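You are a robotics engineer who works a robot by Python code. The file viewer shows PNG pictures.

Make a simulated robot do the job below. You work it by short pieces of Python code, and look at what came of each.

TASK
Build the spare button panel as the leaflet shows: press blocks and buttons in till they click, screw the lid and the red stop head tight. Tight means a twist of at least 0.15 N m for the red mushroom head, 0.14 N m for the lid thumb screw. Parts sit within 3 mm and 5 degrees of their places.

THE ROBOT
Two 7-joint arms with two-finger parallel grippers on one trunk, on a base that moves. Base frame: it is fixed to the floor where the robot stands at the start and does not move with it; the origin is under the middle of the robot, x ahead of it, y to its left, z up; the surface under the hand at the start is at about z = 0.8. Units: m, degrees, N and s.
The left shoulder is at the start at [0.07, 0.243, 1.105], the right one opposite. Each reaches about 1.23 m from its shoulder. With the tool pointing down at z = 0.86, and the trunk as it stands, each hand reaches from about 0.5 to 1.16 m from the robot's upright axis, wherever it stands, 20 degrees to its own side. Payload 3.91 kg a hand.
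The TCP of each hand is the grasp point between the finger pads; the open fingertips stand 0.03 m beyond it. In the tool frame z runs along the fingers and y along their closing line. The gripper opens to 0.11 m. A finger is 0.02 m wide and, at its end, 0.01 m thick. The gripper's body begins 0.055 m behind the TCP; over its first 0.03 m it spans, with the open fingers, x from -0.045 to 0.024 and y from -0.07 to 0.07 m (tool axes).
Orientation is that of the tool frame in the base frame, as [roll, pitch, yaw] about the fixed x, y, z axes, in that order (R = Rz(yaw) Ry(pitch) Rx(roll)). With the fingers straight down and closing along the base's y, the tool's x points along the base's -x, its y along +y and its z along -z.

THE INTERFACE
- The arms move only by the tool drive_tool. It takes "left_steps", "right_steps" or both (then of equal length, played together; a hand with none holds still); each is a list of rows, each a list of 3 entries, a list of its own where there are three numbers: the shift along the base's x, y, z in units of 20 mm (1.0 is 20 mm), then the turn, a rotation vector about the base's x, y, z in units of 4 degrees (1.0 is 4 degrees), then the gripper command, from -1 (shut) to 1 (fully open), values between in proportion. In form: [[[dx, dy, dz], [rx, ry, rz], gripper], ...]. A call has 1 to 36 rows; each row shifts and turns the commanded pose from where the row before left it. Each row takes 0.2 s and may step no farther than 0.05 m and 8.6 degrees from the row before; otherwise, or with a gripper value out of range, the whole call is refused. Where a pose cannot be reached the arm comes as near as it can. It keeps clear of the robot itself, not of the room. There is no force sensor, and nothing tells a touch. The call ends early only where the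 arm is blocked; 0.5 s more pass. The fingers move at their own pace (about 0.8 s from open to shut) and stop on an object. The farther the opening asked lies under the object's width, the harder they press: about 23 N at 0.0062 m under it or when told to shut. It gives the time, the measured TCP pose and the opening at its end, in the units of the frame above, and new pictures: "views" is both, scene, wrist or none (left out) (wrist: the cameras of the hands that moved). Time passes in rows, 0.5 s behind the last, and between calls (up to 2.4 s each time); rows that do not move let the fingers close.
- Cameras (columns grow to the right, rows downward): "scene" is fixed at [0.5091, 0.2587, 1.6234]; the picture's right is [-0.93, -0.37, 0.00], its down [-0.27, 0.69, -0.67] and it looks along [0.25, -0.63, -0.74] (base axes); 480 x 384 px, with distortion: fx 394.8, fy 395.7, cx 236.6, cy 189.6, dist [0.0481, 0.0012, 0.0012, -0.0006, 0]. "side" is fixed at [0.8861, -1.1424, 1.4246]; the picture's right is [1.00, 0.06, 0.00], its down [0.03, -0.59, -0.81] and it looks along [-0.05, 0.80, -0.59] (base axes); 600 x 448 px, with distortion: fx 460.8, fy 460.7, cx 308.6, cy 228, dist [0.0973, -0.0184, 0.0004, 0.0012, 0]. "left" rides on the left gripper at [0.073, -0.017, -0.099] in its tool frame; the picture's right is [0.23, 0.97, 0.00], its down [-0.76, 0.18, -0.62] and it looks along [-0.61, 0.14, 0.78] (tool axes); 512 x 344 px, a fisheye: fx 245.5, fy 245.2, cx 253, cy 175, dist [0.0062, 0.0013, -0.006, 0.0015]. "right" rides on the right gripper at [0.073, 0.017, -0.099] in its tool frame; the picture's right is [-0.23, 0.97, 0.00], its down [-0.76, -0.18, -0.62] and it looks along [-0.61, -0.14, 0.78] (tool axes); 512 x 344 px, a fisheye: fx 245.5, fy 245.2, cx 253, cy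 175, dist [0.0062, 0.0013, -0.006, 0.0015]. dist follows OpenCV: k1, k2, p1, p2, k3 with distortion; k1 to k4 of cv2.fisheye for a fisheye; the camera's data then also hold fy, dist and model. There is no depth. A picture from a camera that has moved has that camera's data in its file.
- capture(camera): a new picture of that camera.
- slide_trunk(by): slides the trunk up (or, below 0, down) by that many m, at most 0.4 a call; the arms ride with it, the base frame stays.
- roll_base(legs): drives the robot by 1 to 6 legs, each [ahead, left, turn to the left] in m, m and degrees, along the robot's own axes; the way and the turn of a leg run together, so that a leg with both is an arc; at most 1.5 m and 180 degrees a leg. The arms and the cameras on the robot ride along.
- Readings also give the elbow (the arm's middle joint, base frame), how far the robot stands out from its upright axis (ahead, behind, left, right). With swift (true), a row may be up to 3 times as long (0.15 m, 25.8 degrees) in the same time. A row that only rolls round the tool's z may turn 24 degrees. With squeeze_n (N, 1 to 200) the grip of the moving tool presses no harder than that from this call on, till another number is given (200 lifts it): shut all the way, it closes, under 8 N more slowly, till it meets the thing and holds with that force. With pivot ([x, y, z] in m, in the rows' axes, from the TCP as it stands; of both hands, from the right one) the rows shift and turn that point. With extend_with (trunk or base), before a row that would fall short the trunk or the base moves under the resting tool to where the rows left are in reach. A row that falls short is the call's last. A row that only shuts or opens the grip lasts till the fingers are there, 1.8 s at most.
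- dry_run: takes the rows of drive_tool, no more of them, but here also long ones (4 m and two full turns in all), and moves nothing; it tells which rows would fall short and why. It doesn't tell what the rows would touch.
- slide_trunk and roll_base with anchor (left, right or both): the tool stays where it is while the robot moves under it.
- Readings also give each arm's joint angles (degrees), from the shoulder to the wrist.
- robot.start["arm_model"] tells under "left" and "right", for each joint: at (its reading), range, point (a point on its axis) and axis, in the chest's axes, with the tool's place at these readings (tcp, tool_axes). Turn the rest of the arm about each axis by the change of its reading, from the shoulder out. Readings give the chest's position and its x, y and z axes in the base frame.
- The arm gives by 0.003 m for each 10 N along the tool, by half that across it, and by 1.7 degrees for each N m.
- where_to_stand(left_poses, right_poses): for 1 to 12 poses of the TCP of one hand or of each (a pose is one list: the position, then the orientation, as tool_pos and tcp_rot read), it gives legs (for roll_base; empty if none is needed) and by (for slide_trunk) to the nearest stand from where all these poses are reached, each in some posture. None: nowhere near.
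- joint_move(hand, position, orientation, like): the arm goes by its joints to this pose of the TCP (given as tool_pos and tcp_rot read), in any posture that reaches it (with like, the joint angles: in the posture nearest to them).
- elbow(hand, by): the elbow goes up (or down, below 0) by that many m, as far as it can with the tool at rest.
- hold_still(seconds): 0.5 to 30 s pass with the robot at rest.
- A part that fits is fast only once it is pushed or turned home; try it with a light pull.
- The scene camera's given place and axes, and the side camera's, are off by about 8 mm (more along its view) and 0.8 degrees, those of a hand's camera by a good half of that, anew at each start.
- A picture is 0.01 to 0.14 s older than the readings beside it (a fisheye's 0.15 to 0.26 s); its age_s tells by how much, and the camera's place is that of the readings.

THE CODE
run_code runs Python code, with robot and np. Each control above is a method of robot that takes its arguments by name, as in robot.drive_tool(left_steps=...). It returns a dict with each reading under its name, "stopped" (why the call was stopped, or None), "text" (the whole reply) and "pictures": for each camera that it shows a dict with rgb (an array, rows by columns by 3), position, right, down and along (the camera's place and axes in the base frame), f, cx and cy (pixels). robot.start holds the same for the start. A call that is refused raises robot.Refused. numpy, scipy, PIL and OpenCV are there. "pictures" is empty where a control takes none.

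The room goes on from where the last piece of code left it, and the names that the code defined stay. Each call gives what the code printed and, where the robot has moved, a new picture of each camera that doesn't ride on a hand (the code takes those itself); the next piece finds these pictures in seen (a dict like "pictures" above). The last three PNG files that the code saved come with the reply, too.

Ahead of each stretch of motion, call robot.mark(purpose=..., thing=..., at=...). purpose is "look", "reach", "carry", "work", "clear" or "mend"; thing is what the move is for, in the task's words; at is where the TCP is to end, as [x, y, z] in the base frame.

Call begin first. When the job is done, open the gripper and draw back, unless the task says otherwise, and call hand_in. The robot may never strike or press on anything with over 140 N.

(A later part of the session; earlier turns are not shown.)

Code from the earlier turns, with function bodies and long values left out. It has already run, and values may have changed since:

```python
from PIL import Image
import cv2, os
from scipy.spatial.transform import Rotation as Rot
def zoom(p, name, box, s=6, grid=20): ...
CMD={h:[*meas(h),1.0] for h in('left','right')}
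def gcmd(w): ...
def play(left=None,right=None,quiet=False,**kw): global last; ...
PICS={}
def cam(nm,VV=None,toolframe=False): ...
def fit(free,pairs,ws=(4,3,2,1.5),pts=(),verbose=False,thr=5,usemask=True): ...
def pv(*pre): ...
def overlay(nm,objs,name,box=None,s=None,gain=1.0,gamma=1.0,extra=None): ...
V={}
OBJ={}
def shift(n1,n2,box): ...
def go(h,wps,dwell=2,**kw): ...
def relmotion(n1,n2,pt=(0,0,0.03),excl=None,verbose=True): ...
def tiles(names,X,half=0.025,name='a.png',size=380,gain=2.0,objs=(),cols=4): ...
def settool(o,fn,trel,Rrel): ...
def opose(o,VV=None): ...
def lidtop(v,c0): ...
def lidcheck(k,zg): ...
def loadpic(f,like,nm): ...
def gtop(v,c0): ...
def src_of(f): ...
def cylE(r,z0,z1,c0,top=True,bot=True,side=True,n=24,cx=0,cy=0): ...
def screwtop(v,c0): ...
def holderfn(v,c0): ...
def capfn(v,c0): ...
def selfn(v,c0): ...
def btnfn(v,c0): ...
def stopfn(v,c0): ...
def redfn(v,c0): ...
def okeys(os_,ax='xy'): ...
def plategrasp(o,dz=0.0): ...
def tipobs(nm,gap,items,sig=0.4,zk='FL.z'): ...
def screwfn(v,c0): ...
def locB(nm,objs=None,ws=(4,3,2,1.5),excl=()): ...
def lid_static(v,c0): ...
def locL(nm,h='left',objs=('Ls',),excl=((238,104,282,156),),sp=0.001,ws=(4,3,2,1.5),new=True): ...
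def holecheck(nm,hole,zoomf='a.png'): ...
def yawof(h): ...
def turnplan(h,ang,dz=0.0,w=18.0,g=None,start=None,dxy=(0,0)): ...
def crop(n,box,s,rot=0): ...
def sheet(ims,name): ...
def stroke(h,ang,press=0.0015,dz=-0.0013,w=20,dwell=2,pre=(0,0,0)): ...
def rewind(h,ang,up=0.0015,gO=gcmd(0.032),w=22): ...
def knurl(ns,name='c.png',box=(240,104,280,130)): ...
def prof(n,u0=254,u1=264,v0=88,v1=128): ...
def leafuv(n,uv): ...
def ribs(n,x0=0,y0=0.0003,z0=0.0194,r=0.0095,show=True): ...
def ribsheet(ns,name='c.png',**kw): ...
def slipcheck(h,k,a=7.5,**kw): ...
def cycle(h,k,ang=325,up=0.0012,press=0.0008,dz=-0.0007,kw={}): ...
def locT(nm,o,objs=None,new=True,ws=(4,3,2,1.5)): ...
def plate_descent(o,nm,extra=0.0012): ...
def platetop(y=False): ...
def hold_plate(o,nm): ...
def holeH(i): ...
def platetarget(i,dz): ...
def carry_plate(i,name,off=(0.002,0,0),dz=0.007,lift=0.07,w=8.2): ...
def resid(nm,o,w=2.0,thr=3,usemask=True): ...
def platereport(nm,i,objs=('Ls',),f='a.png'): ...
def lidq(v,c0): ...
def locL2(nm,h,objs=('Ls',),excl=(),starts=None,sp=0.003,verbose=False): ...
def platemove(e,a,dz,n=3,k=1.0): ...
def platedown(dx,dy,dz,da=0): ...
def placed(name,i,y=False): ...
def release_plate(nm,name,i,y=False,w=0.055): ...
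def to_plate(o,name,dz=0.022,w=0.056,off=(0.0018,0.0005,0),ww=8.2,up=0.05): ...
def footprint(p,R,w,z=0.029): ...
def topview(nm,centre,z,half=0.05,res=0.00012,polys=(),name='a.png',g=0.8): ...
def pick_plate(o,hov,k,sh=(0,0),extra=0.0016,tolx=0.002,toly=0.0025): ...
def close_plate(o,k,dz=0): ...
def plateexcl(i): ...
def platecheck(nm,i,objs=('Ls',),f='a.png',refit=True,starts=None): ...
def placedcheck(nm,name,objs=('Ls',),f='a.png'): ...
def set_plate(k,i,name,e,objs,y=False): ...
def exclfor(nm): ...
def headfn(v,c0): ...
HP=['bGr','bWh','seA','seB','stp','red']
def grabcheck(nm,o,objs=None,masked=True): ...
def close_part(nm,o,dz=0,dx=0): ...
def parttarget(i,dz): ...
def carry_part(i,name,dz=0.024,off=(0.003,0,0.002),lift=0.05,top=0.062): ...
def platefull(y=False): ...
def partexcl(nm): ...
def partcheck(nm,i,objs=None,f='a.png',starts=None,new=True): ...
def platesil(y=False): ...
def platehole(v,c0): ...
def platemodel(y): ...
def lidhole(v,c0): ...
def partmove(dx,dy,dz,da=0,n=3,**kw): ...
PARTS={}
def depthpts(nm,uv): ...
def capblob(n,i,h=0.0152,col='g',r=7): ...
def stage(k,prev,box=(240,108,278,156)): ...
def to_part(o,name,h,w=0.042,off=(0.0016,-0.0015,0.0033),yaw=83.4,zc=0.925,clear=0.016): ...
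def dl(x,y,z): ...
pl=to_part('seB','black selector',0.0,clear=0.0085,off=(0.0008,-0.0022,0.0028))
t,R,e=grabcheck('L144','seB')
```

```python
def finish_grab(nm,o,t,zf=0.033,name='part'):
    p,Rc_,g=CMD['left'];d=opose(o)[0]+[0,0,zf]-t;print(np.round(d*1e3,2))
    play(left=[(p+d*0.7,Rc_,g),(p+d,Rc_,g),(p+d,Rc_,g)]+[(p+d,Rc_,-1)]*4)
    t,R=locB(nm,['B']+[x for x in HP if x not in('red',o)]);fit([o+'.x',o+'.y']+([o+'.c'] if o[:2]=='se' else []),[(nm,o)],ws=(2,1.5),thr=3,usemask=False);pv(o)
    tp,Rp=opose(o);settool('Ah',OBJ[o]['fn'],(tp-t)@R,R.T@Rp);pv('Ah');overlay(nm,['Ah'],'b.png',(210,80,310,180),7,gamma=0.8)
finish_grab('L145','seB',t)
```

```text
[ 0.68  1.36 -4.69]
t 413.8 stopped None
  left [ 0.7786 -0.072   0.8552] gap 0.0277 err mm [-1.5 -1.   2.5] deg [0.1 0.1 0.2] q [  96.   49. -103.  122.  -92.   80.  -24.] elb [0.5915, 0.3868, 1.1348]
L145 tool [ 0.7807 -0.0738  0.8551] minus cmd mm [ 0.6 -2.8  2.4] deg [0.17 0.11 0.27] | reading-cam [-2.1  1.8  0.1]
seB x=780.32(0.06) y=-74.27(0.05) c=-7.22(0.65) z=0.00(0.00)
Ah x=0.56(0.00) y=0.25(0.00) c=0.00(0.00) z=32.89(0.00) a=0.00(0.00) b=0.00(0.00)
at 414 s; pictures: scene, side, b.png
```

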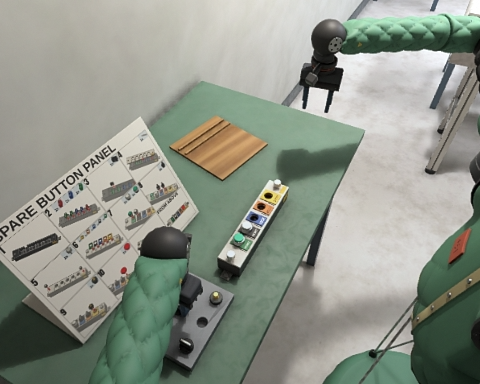

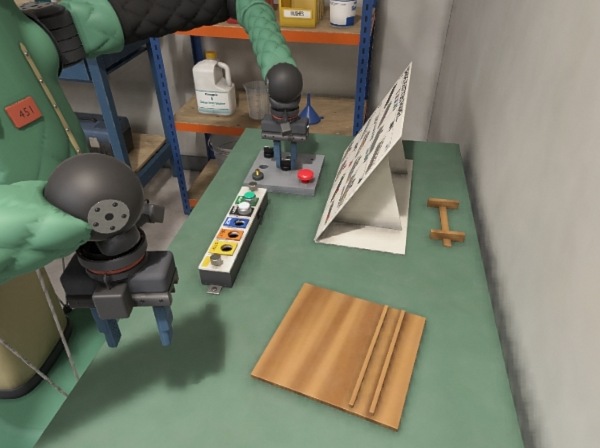

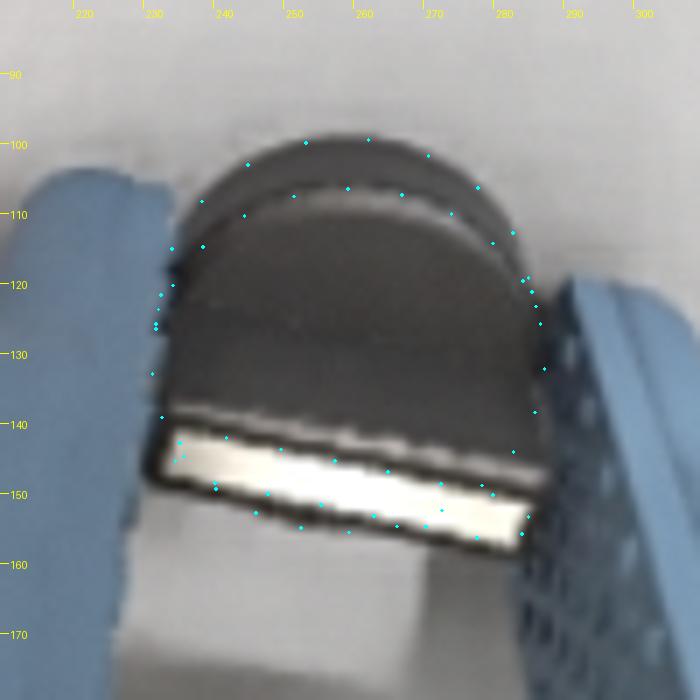

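```python
V['Ah.y']=0.0002
print(np.round(Rot.from_matrix(parttarget(3,0)[1]).as_euler('xyz',degrees=True),2), np.round(Rot.from_matrix(CMD['left'][1]).as_euler('xyz',degrees=True),2))
pl=carry_part(3,'black selector',off=(0.0,-0.0031,0.0026),dz=0.017,top=0.072)
play(left=pl)
OB=['Ls','hdL','hdR','qG','qB','qO','qY','lh4','lh5']
e,a=partcheck('L146',3,OB)
```

```text
[-180.      0.    -95.35] [-180.     0.   -96.6]
19 [[0.0, 0.0, 0.0074], [-0.0001, -0.0005, 0.0184], [-0.001, -0.0037, 0.0363], [-0.004, -0.0158, 0.0637]]
min hand-leaflet 0.081 hand-wall 0.412 forearm axis-leaflet 0.247 lowest 0.830 elbow z 1.136 ikerr 0.0000 [ 98.  19. -99. 117. -86.  81.   2.]
t 417.7 stopped None
  left [ 0.7091 -0.355   0.899 ] gap 0.0277 err mm [ 1.5 -0.2  3.1] deg [-0.1 -0.1  0.2] q [ 97.  19. -98. 117. -87.  81.   2.] elb [0.7286, 0.1427, 1.1682]
[(82, 166, [708.9, -357.7, 898.3]), (77, 164, [708.8, -357.5, 897.8]), (73, 171, [709.3, -354.0, 898.7])]
L146 tool [ 0.7089 -0.3577  0.8983] minus cmd mm [ 1.3 -2.9  2.4] deg [ 0.07 -0.01  0.17] | reading-cam [0.2 2.7 0.7]
part foot minus place, mm [ 1.31  0.4  16.75] deg [-0.08 -0.13  0.16]
at 418 s; pictures: scene, side, a.png
```

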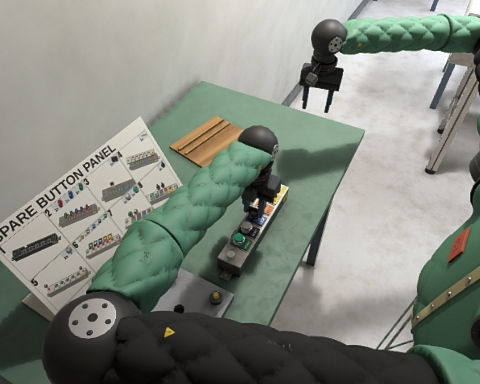

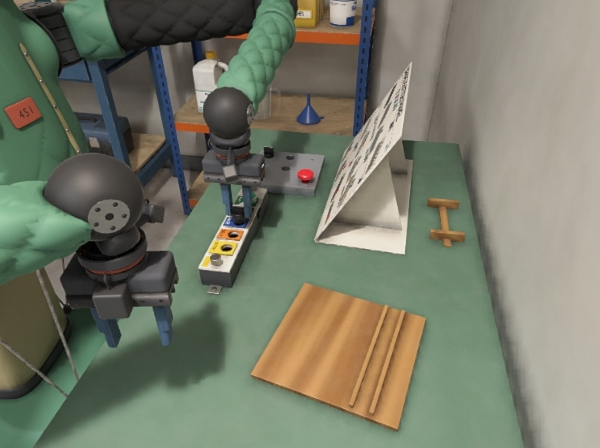

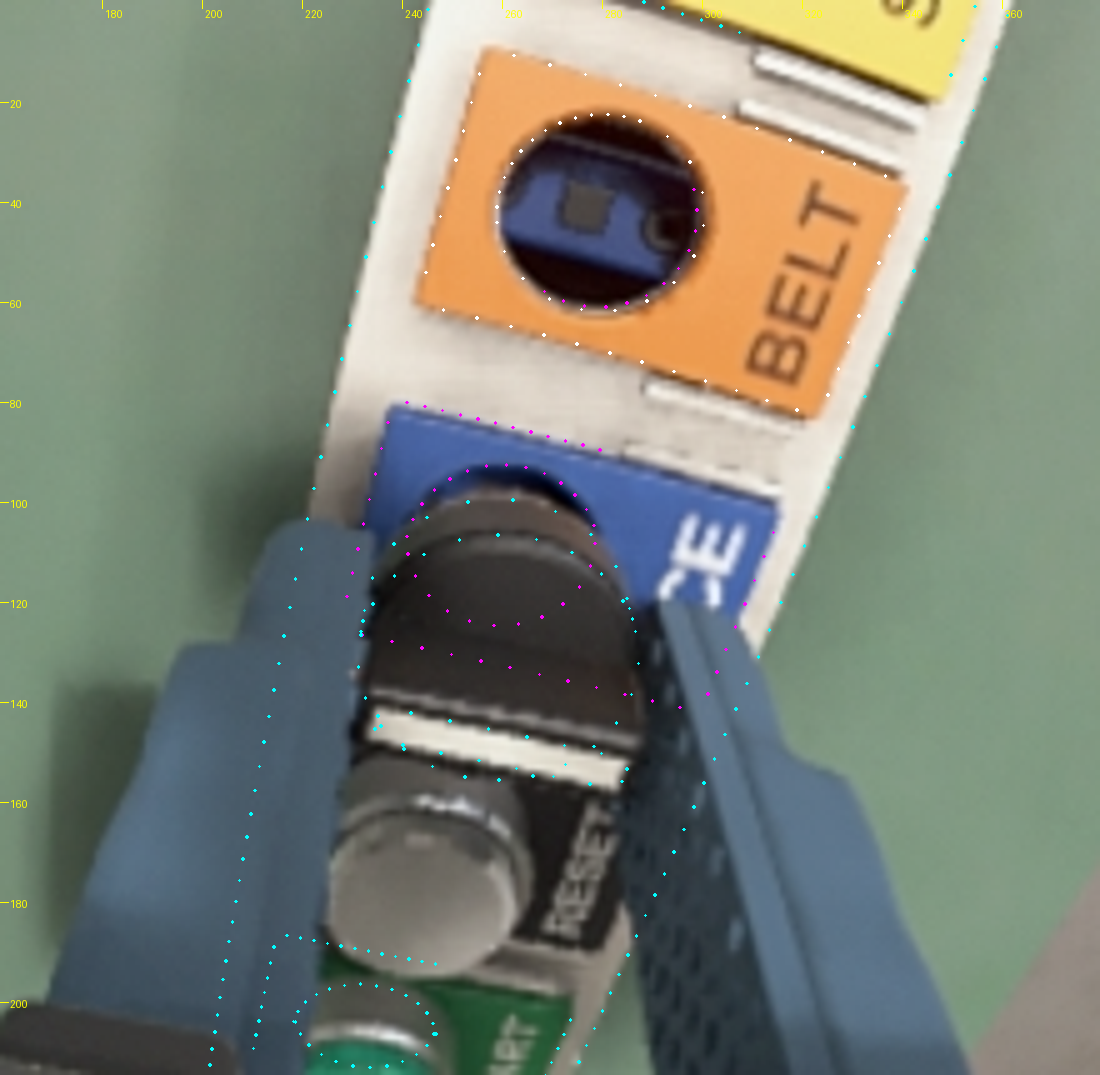

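```python
def pair(ns,box,s,name='a.png',gamma=0.6):
    ims=[]
    for n in ns:
        a=np.clip(255*(PICS[n]['rgb']/255.)**gamma,0,255);zoom(a,'tmp.png',box,s,10);ims.append(Image.open('tmp.png').copy())
    os.remove('tmp.png')
    W=Image.new('RGB',(sum(i.width for i in ims),ims[0].height));x=0
    for i in ims: W.paste(i,(x,0));x+=i.width
    W.save(name)
pair(['L145','L146'],(222,85,298,168),8)
print(shift('L145','L146',(236,134,280,154)), shift('L145','L146',(242,103,276,116)))
```

```text
(0.9899, array([-0.797 , -0.1393], dtype=float32)) (0.7696, array([0.4172, 0.1386], dtype=float32))
at 418 s; pictures: a.png
```

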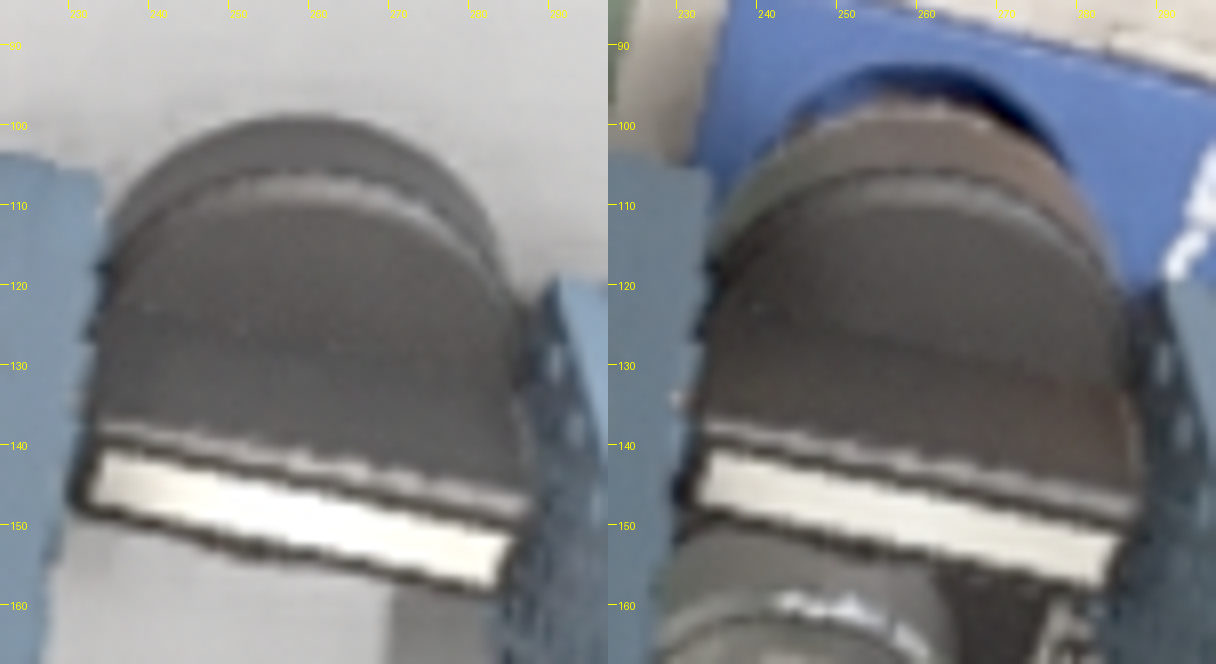

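```python
partmove(-0.00105,-0.0006,-0.0027,n=2)
e,a=partcheck('L147',3,OB)
```

```text
t 418.6 stopped None
  left [ 0.7069 -0.3553  0.8968] gap 0.0277 err mm [ 0.5 -0.   3.6] deg [-0.  -0.1  0.1] q [ 97.  19. -99. 117. -87.  81.   3.] elb [0.7331, 0.1443, 1.1633]
[(76, 159, [706.5, -357.9, 895.8]), (76, 159, [706.5, -357.8, 895.9]), (68, 149, [706.9, -354.2, 896.2])]
L147 tool [ 0.7065 -0.3579  0.8958] minus cmd mm [ 0.1 -2.6  2.6] deg [ 0.1  -0.06  0.14] | reading-cam [0.4 2.6 1. ]
part foot minus place, mm [-0.98 -0.05 14.34] deg [-0.05 -0.19  0.14]
at 419 s; pictures: scene, side, a.png
```

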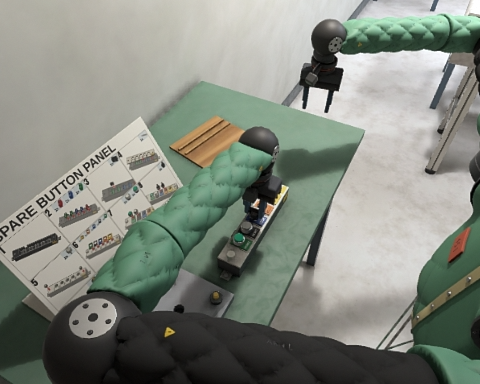

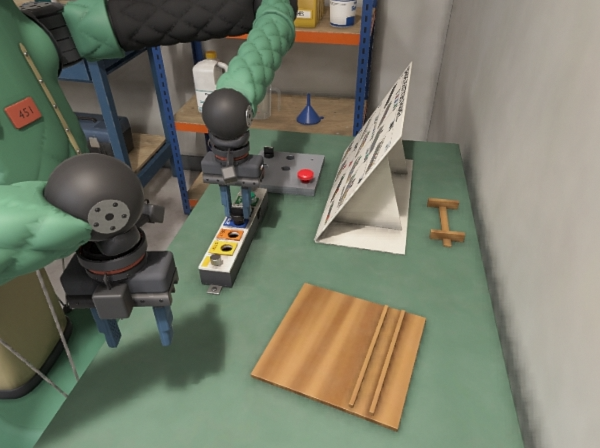

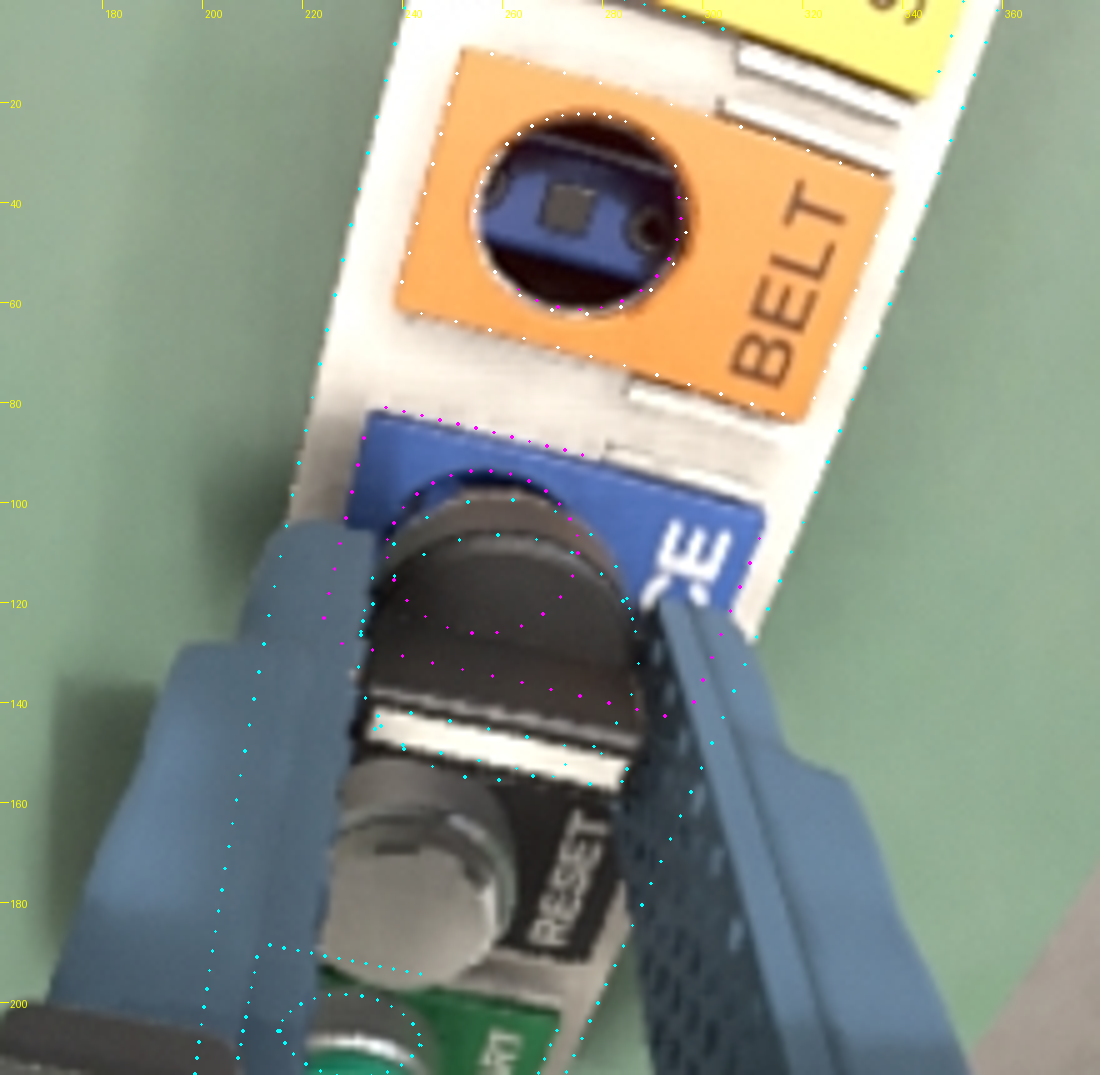

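```python
partmove(0.00125,-0.0001,-0.0012,n=2)
e,a=partcheck('L148',3,OB)
```

```text
t 419.5 stopped None
  left [ 0.707  -0.3562  0.8948] gap 0.0277 err mm [-0.7 -0.7  2.8] deg [-0.  -0.1  0.1] q [ 97.  19. -99. 117. -87.  81.   3.] elb [0.7303, 0.1419, 1.1633]
[(74, 155, [708.4, -355.9, 895.1]), (72, 161, [707.8, -358.4, 894.0]), (71, 161, [708.0, -358.4, 894.4])]
L148 tool [ 0.7084 -0.3559  0.8951] minus cmd mm [ 0.8 -0.4  3.1] deg [ 0.04 -0.03  0.15] | reading-cam [-1.4 -0.3 -0.3]
part foot minus place, mm [ 0.69  2.09 13.61] deg [-0.1  -0.16  0.15]
at 420 s; pictures: scene, side, a.png
```

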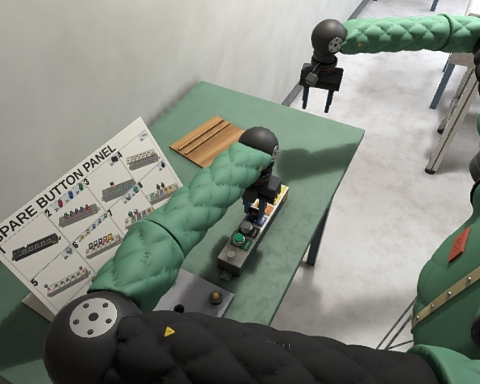

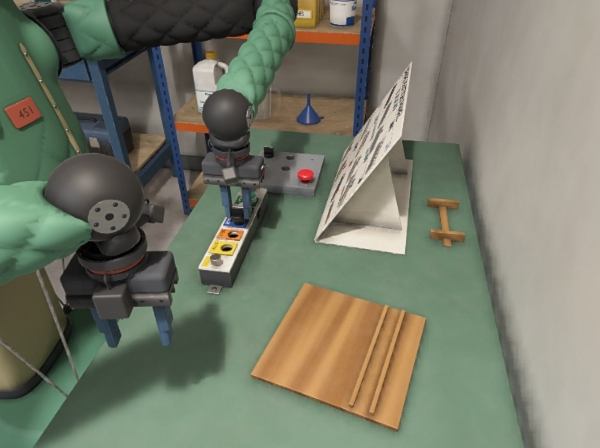

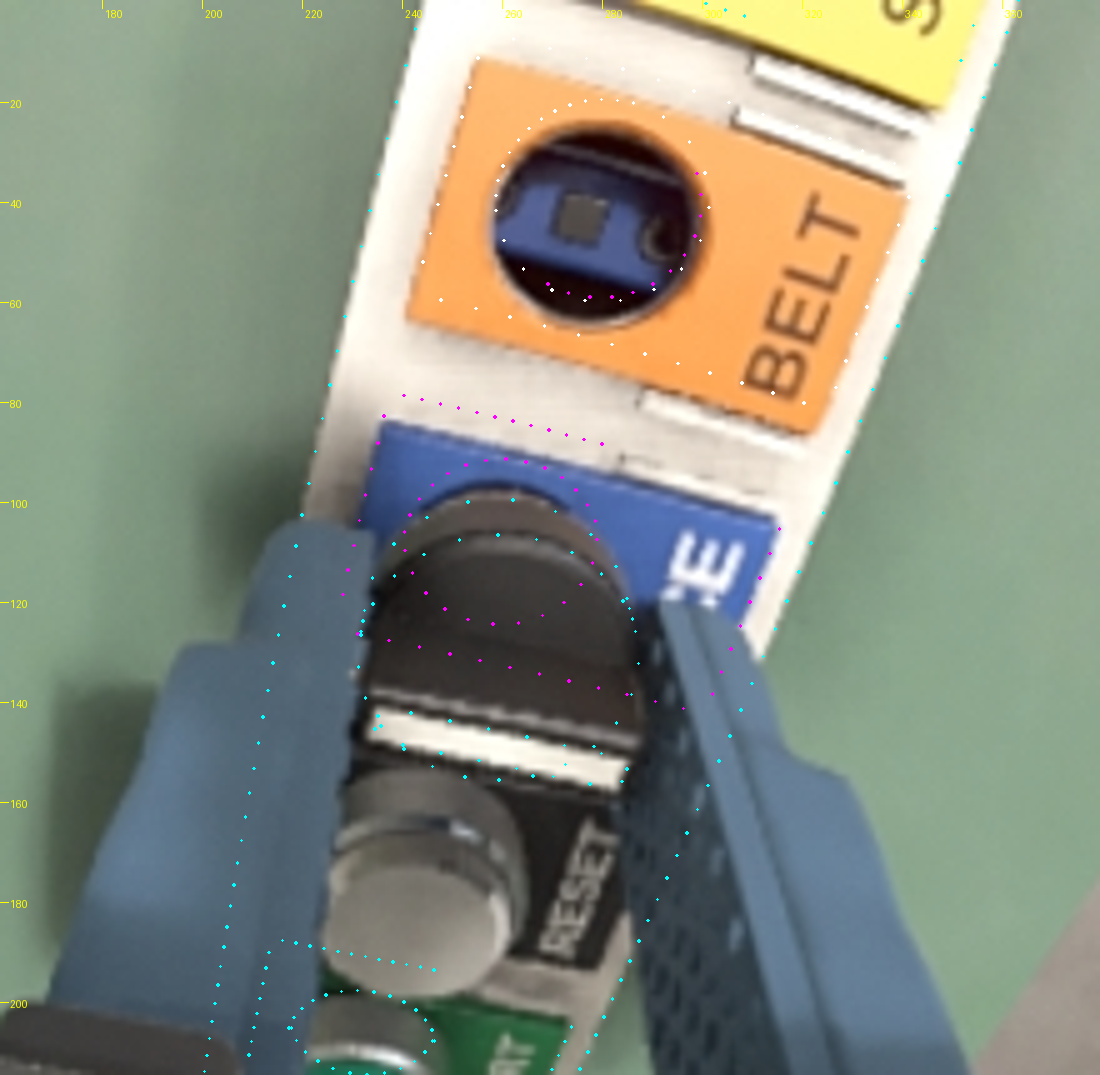

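```python
ST=[(0,-0.0025,0.0),(0,-0.002,-0.001),(0.0005,-0.003,-0.0005)]
for s in 'xyzabc':
    k='P_L148.'+s
    print(k,V.get(k))
e,a=partcheck('L148',3,OB,new=False,starts=ST)
```

```text
P_L148.x 0.0007393275591926897
P_L148.y 0.0019198488703568123
P_L148.z -0.0007235010328367001
P_L148.a 0.02247911147218061
P_L148.b -0.03442725862447783
P_L148.c 0.01706422641979049
[(77, 164, [708.1, -359.3, 895.4]), (73, 160, [707.8, -358.4, 894.0]), (71, 162, [707.9, -358.5, 894.3])]
L148 tool [ 0.7081 -0.3593  0.8954] minus cmd mm [ 0.5 -3.8  3.4] deg [ 0.04 -0.03  0.18] | reading-cam [-1.1  3.1 -0.6]
part foot minus place, mm [ 0.75 -1.33 13.87] deg [-0.11 -0.16  0.18]
at 420 s; pictures: a.png
```

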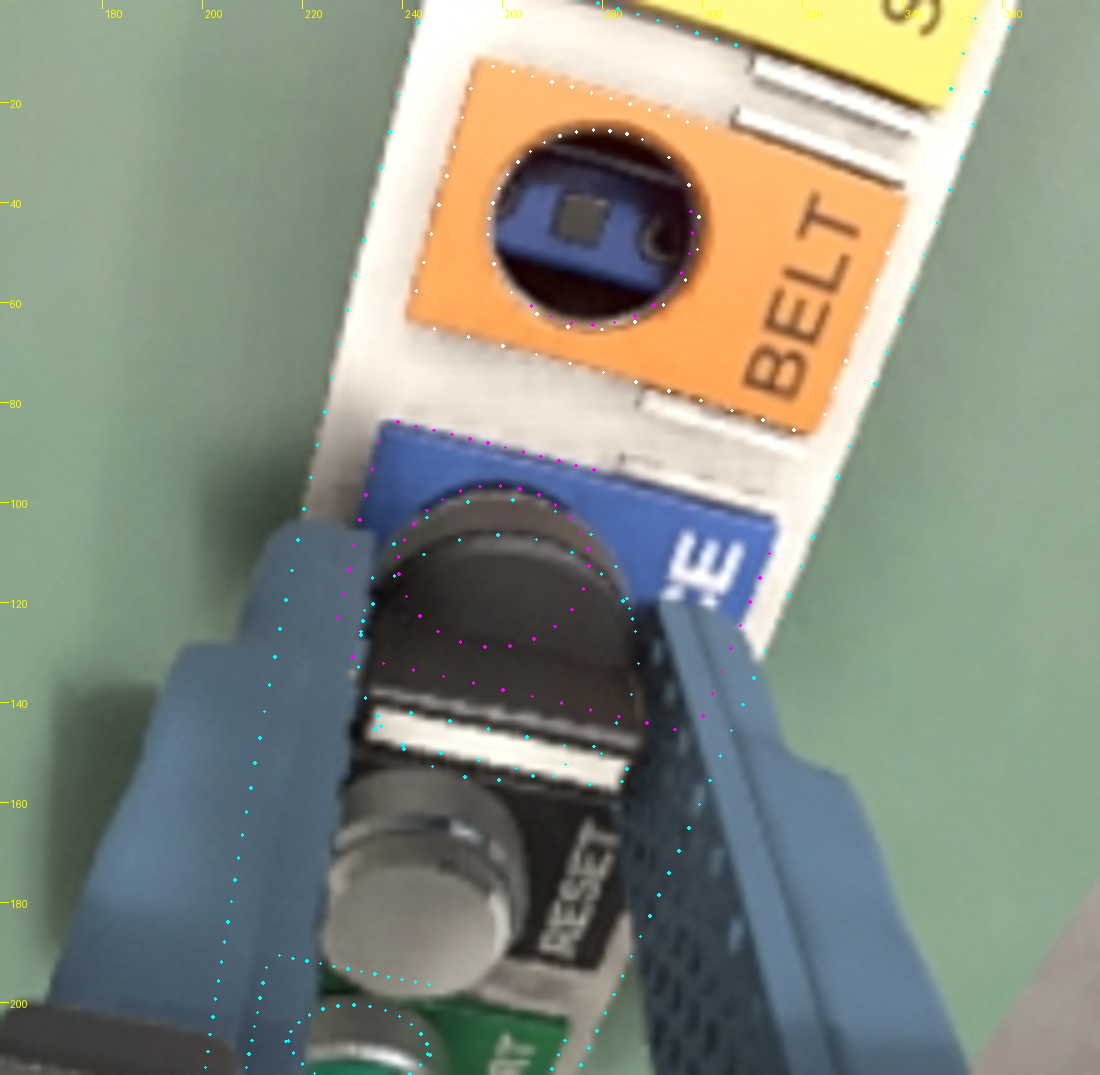

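```python
ex=partexcl('L148');x=relmotion('L147','L148',excl=ex);x=relmotion('L146','L147',excl=ex);x=relmotion('L146','L148',excl=ex)
pair(['L147','L148'],(225,80,295,125),9,gamma=0.6)
```

```text
rel L147 L148 mm [ 1.71 -1.08 -0.57] deg [ 0.31  0.2  -0.09] n 85 med 0.204
rel L146 L147 mm [-2.26 -0.05 -2.35] deg [-0.08 -0.   -0.04] n 43 med 0.279
rel L146 L148 mm [-0.4  -1.21 -2.73] deg [ 0.39  0.36 -0.17] n 63 med 0.336
at 420 s; pictures: a.png
```

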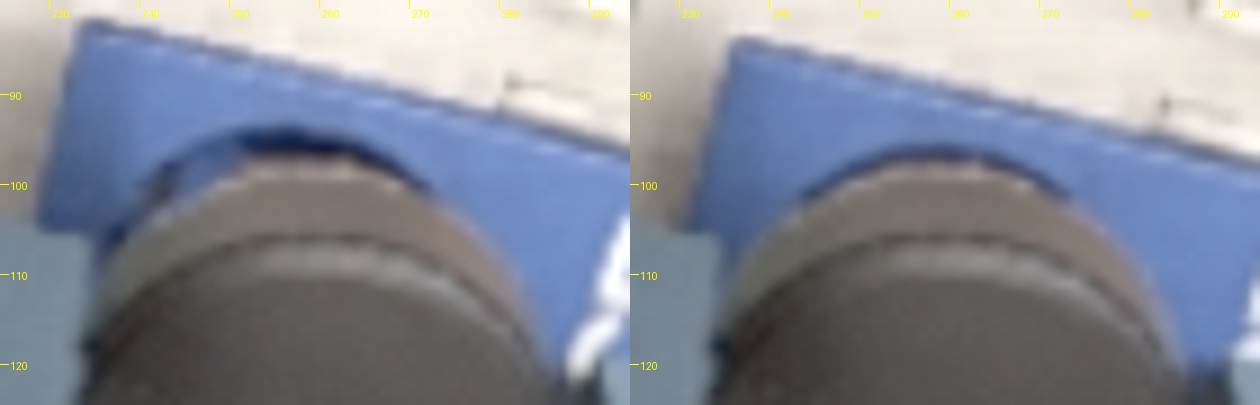

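```python
p,Rc_,g=CMD['left']
pl=[(p+dl(-0.45,0.6,-0.6),Rc_,g),(p+dl(-0.45,0.6,-2.2),Rc_,g),(p+dl(-0.5,0.6,-4.0),Rc_,g),(p+dl(-0.6,0.7,-6.0),Rc_,g),(p+dl(-0.6,0.7,-8.0),Rc_,g)]
play(left=pl+[pl[-1]]*2)
ST=[(0,-0.0025,0.0),(0,-0.0015,-0.001),(0,-0.003,0.0005),(0,-0.001,0)]
e,a=partcheck('L149',3,OB,starts=ST); print(shift('L148','L149',(236,134,280,154)))
```

```text
t 421.0 stopped None
  left [ 0.708  -0.3558  0.8852] gap 0.0277 err mm [ 0.8 -1.1  1.2] deg [-0.  -0.2  0.2] q [ 97.  19. -99. 117. -88.  81.   3.] elb [0.7305, 0.1421, 1.1588]
[(67, 140, [707.5, -357.6, 886.3]), (65, 139, [707.4, -357.6, 886.1]), (61, 139, [707.5, -357.9, 886.1])]
L149 tool [ 0.7075 -0.3576  0.8863] minus cmd mm [ 0.3 -2.9  2.3] deg [ 0.06 -0.14  0.2 ] | reading-cam [ 0.5  1.8 -1.1]
part foot minus place, mm [-0.05  0.32  4.83] deg [-0.08 -0.27  0.2 ]
(0.9923, array([0.3887, 0.0769], dtype=float32))
at 421 s; pictures: scene, side, a.png
```

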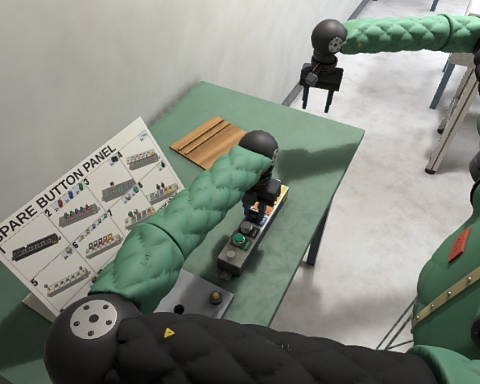

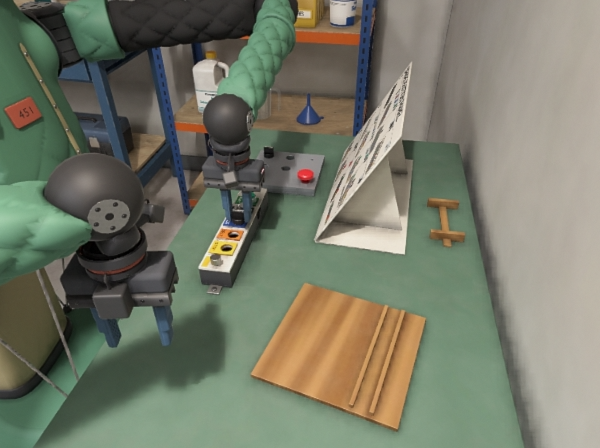

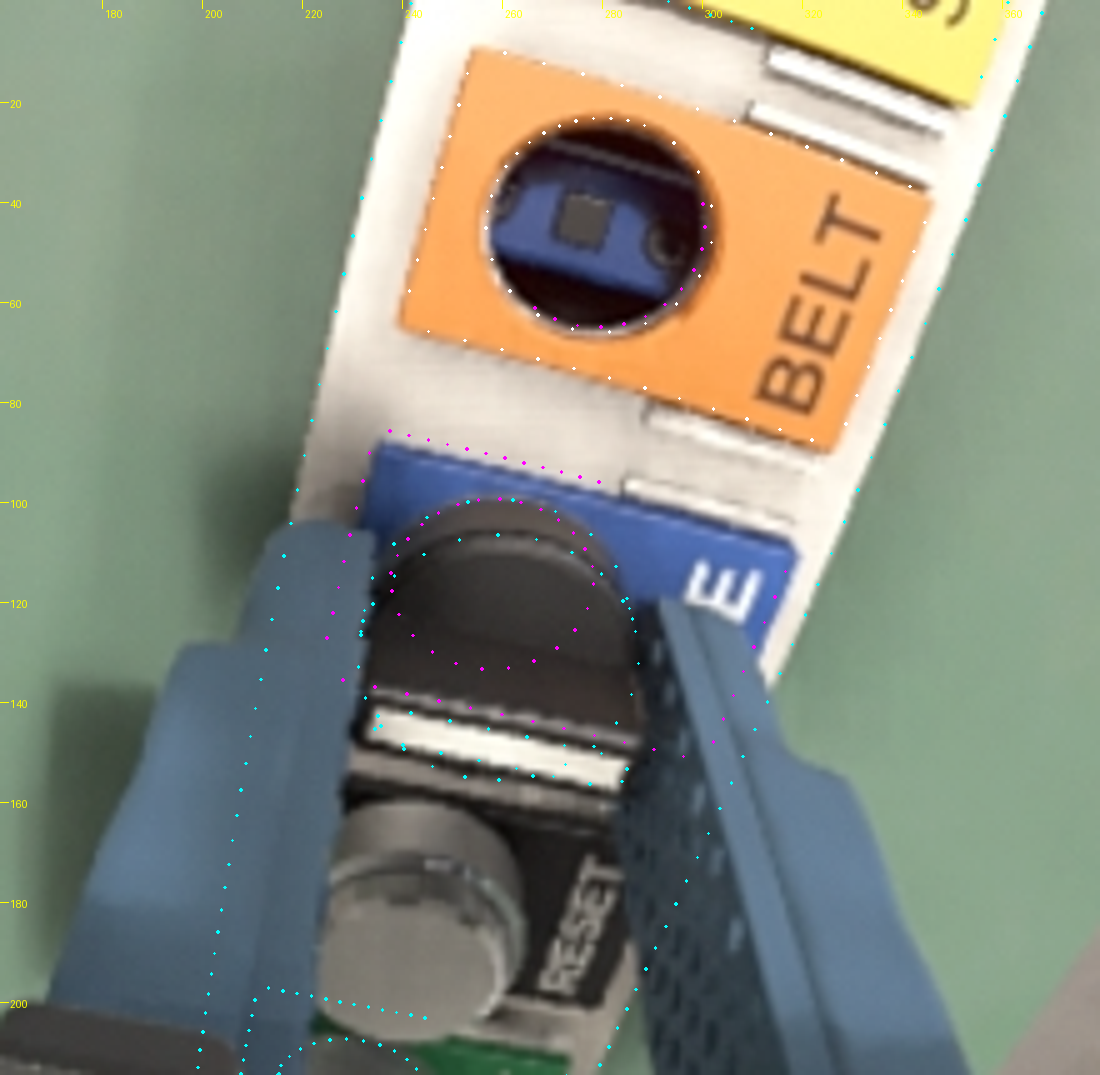

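```python
p,Rc_,g=CMD['left']
robot.mark(purpose='work',thing='black selector',at=[float(p[0]),float(p[1]),0.8815])
go('left',[(np.r_[(p+dl(0,-0.2,0))[:2],0.8722],None,None)],n=7)
KB=(236,134,280,154)
x=stage('L150','L149',box=KB)
OB=['Ls','hdL','hdR','qG','qO','qY','lh4','lh5']
e,a=partcheck('L150',3,OB,new=False,starts=[(0,0,0),(0,-0.001,0),(0,0,-0.001),(0,0.001,0)])
```

```text
t 422.9 stopped None
  left [ 0.7067 -0.3557  0.8835] gap 0.0277 err mm [-0.4 -0.8 11.3] deg [-0.  -0.2  0.1] q [  97.   19. -100.  117.  -88.   80.    3.] elb [0.7314, 0.1377, 1.1606]
rel L149 L150 mm [ 0.1   0.12 -3.53] deg [ 0.16  0.12 -0.  ] n 95 med 0.256
  part in hand px (0.9907, array([-0.3929,  0.133 ], dtype=float32)) cmd z 0.8722 z now 0.8828
[(62, 132, [707.6, -357.5, 882.7]), (60, 133, [707.7, -357.3, 883.0]), (58, 131, [707.6, -357.4, 882.7])]
L150 tool [ 0.7076 -0.3575  0.8827] minus cmd mm [ 0.4 -2.5 10.5] deg [ 0.02 -0.13  0.22] | reading-cam [-0.9  1.8  0.8]
part foot minus place, mm [0.06 0.42 1.22] deg [-0.12 -0.26  0.21]
at 423 s; pictures: scene, side, a.png
```

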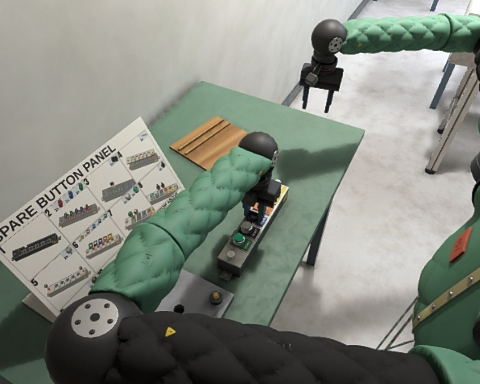

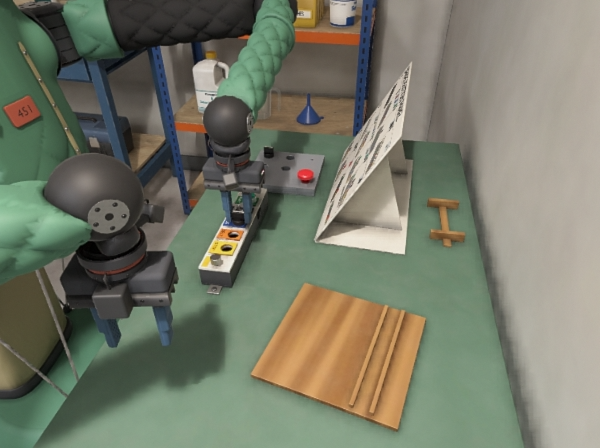

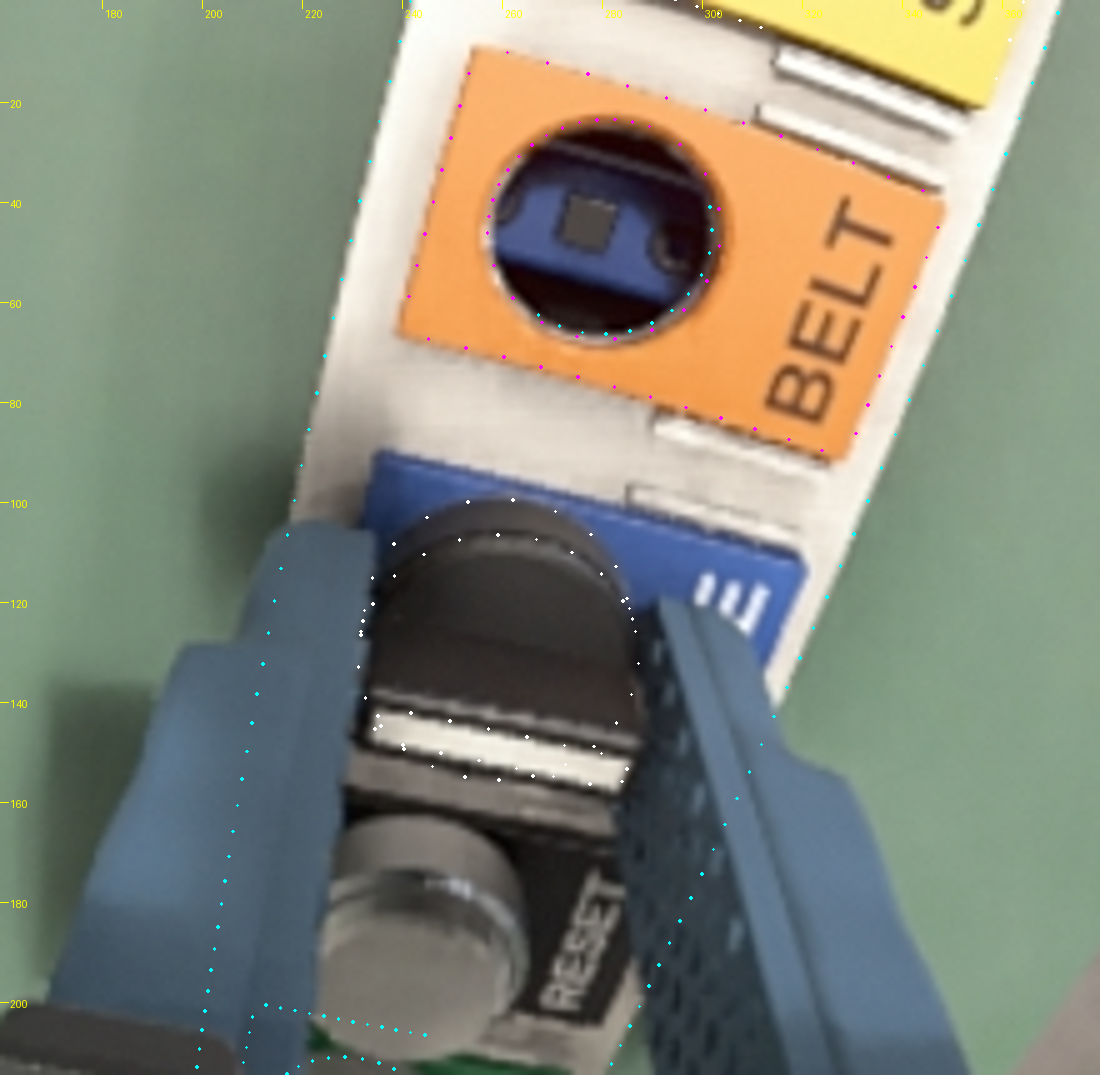

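```python
p,Rc_,g=CMD['left']
go('left',[(np.r_[p[:2],0.8822],None,None)],n=6)
x=stage('L151','L150',box=KB)
e,a=partcheck('L151',3,OB,new=False,starts=[(0,0,0),(0,-0.001,0),(0,0,0.001),(0,0.001,0)])
```

```text
t 424.6 stopped None
  left [ 0.7067 -0.3557  0.8835] gap 0.0277 err mm [-0.4 -0.8  1.3] deg [-0.  -0.2  0.1] q [  97.   19. -100.  117.  -88.   80.    3.] elb [0.7304, 0.1416, 1.1593]
rel L150 L151 mm [ 0.02  0.   -0.  ] deg [ 0.04  0.12 -0.01] n 140 med 0.085
  part in hand px (0.999, array([-0.2729, -0.0269], dtype=float32)) cmd z 0.8822 z now 0.8827
[(58, 133, [707.7, -357.4, 883.1]), (53, 123, [707.8, -356.2, 883.1]), (53, 126, [707.8, -356.5, 883.1])]
L151 tool [ 0.7077 -0.3574  0.8831] minus cmd mm [ 0.5 -2.5  0.9] deg [ 0.12 -0.13  0.15] | reading-cam [-1.   1.7  0.4]
part foot minus place, mm [0.13 0.58 1.57] deg [-0.02 -0.25  0.15]
at 425 s; pictures: scene, side, a.png
```

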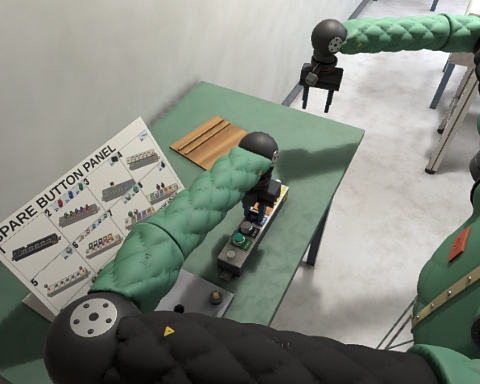

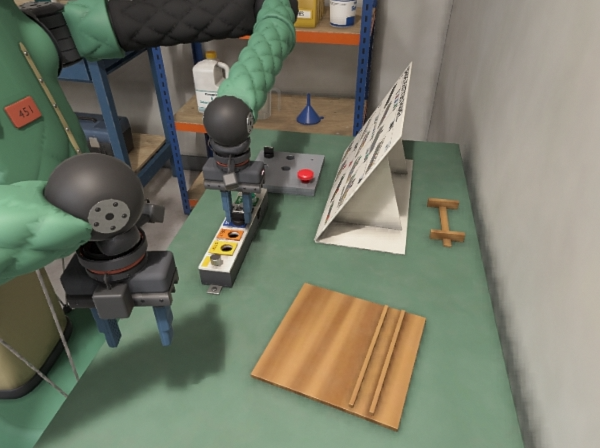

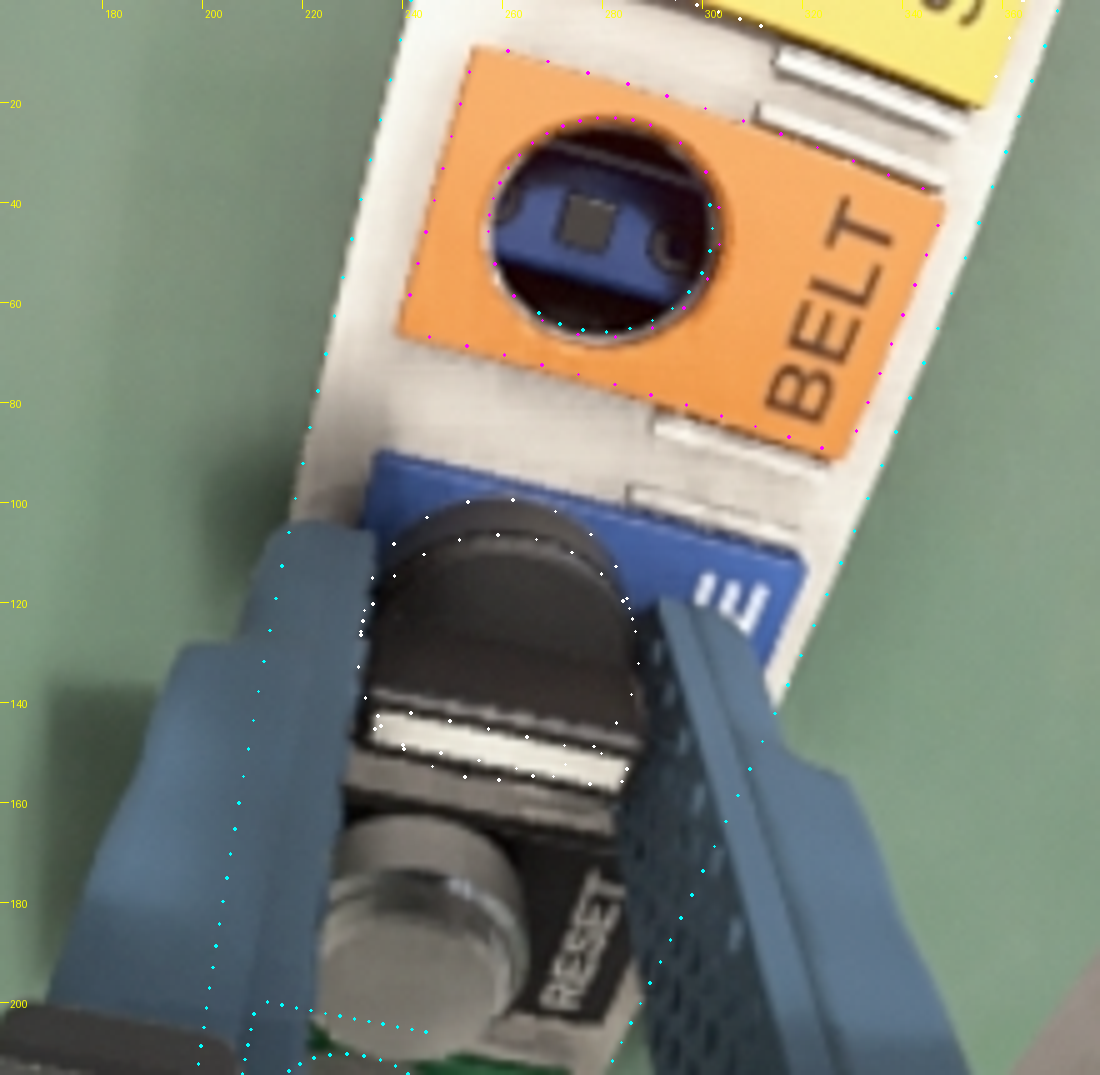

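```python
p,Rc_,g=CMD['left']
robot.mark(purpose='clear',thing='black selector',at=[float(x) for x in p])
play(left=[(p,Rc_,gcmd(0.042))])
x=stage('L152','L151',box=KB)
e,a=partcheck('L152',3,OB,new=False,starts=[(0,0,0),(0,-0.001,0),(0,0,0.001),(0,0.001,0)])
print('side knob',shift('sd151','sd152',(232,208,243,220)),' wrist',shift('sd151','sd152',(215,105,250,175)))
print('plate px',shift('L151','L152',(240,86,285,100)))
```

```text
t 425.4 stopped None
  left [ 0.707  -0.3564  0.8837] gap 0.0414 err mm [-0.1 -1.5  1.5] deg [-0.  -0.1  0.1] q [  97.   19. -100.  117.  -88.   80.    3.] elb [0.7304, 0.1416, 1.1593]
rel L151 L152 mm [-0.94 -0.56  1.52] deg [ 0.17 -0.37 -0.13] n 99 med 0.255
  part in hand px (0.9903, array([ 0.8112, -1.3282], dtype=float32)) cmd z 0.8822 z now 0.8846
[(73, 155, [706.9, -358.1, 885.4]), (65, 146, [707.1, -357.2, 885.7]), (65, 147, [707.3, -355.7, 885.4])]
L152 tool [ 0.7069 -0.3581  0.8854] minus cmd mm [-0.2 -3.2  3.2] deg [ 0.11 -0.1   0.19] | reading-cam [ 0.1  1.7 -1.7]
part foot minus place, mm [-0.56 -0.23  3.86] deg [-0.03 -0.22  0.19]
side knob (0.9924, array([0.0751, 0.0107], dtype=float32))  wrist (0.9653, array([-0.4228, -0.8045], dtype=float32))
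plate px (0.9933, array([ 0.1086, -0.07  ], dtype=float32))
at 425 s; pictures: scene, side, a.png
```

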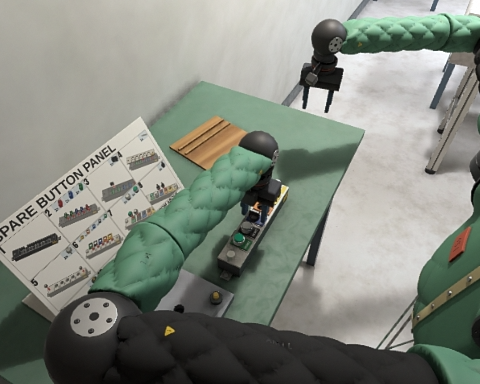

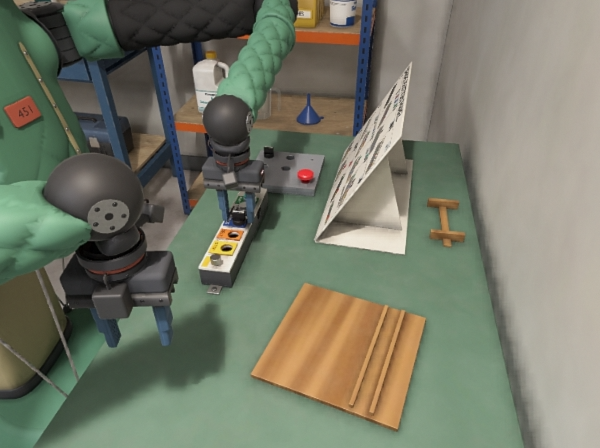

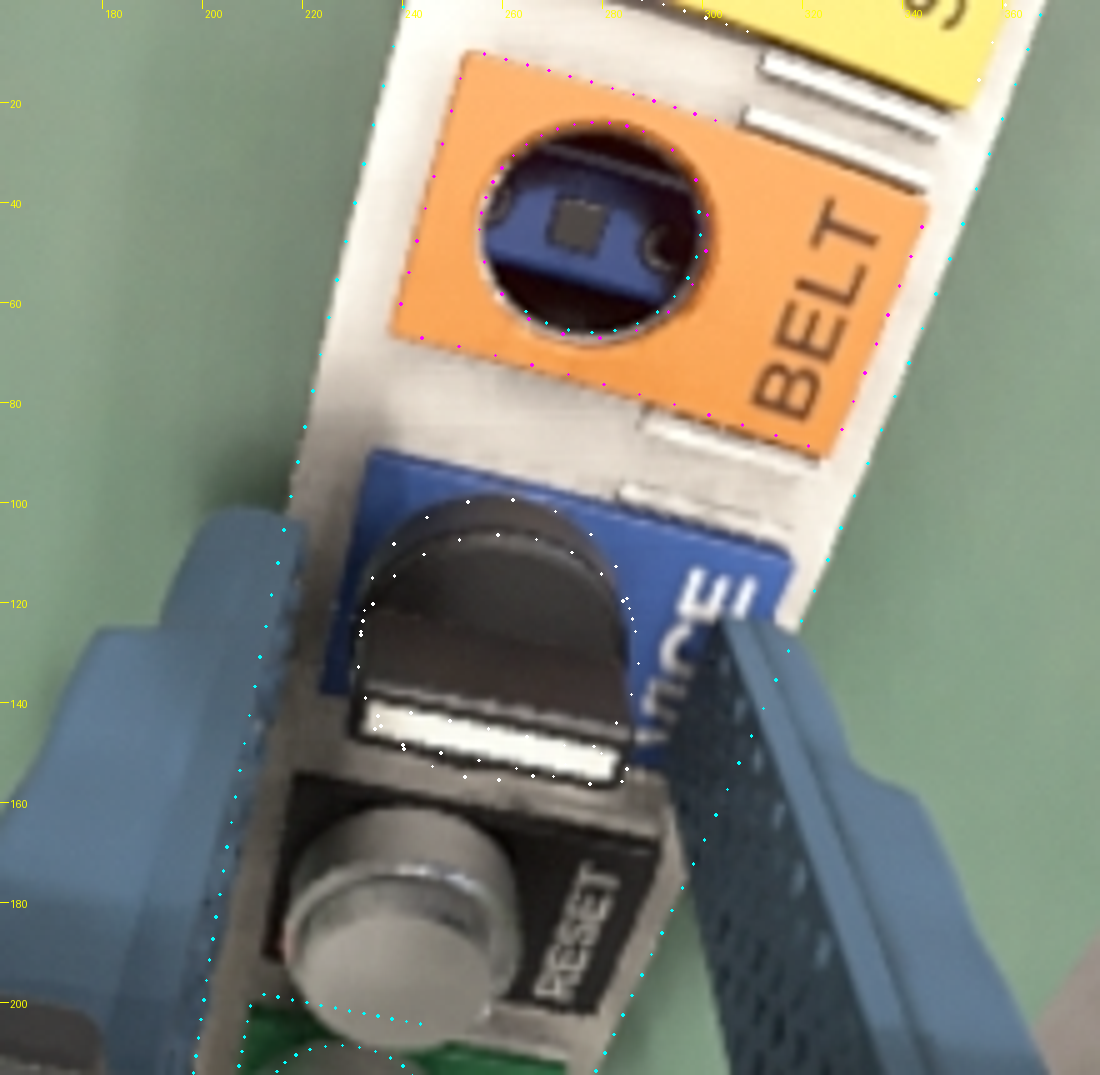

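```python
PARTS[3]=0.0256; HP.remove('seB')
pl=to_part('seA','black selector',0.0,clear=0.0085,off=(0.0006,-0.0028,0.0026))
play(left=pl)
t,R,e=grabcheck('L153','seA')
```

```text
18
min hand-leaflet 0.121 hand-wall 0.457 forearm axis-leaflet 0.288 lowest 0.828 elbow z 1.132 ikerr 0.0000 [  97.   60. -104.  130.  -93.   82.  -26.]
t 429.1 stopped None
  left [ 0.7268 -0.0055  0.8597] gap 0.0414 err mm [ 0.4 -0.4  2.1] deg [ 0.1 -0.   0.2] q [  97.   59. -104.  129.  -93.   81.  -26.] elb [0.5195, 0.447, 1.1325]
L153 tool [ 0.7277 -0.0076  0.8598] minus cmd mm [ 1.2 -2.5  2.2] deg [ 0.25 -0.06  0.24] | reading-cam [-0.9  2.1 -0.1]
seA x=726.99(0.05) y=-7.82(0.05) c=-6.38(0.70) z=0.00(0.00)
seA foot in tool [ 0.43  0.67 37.57]
at 429 s; pictures: scene, side, a.png
```

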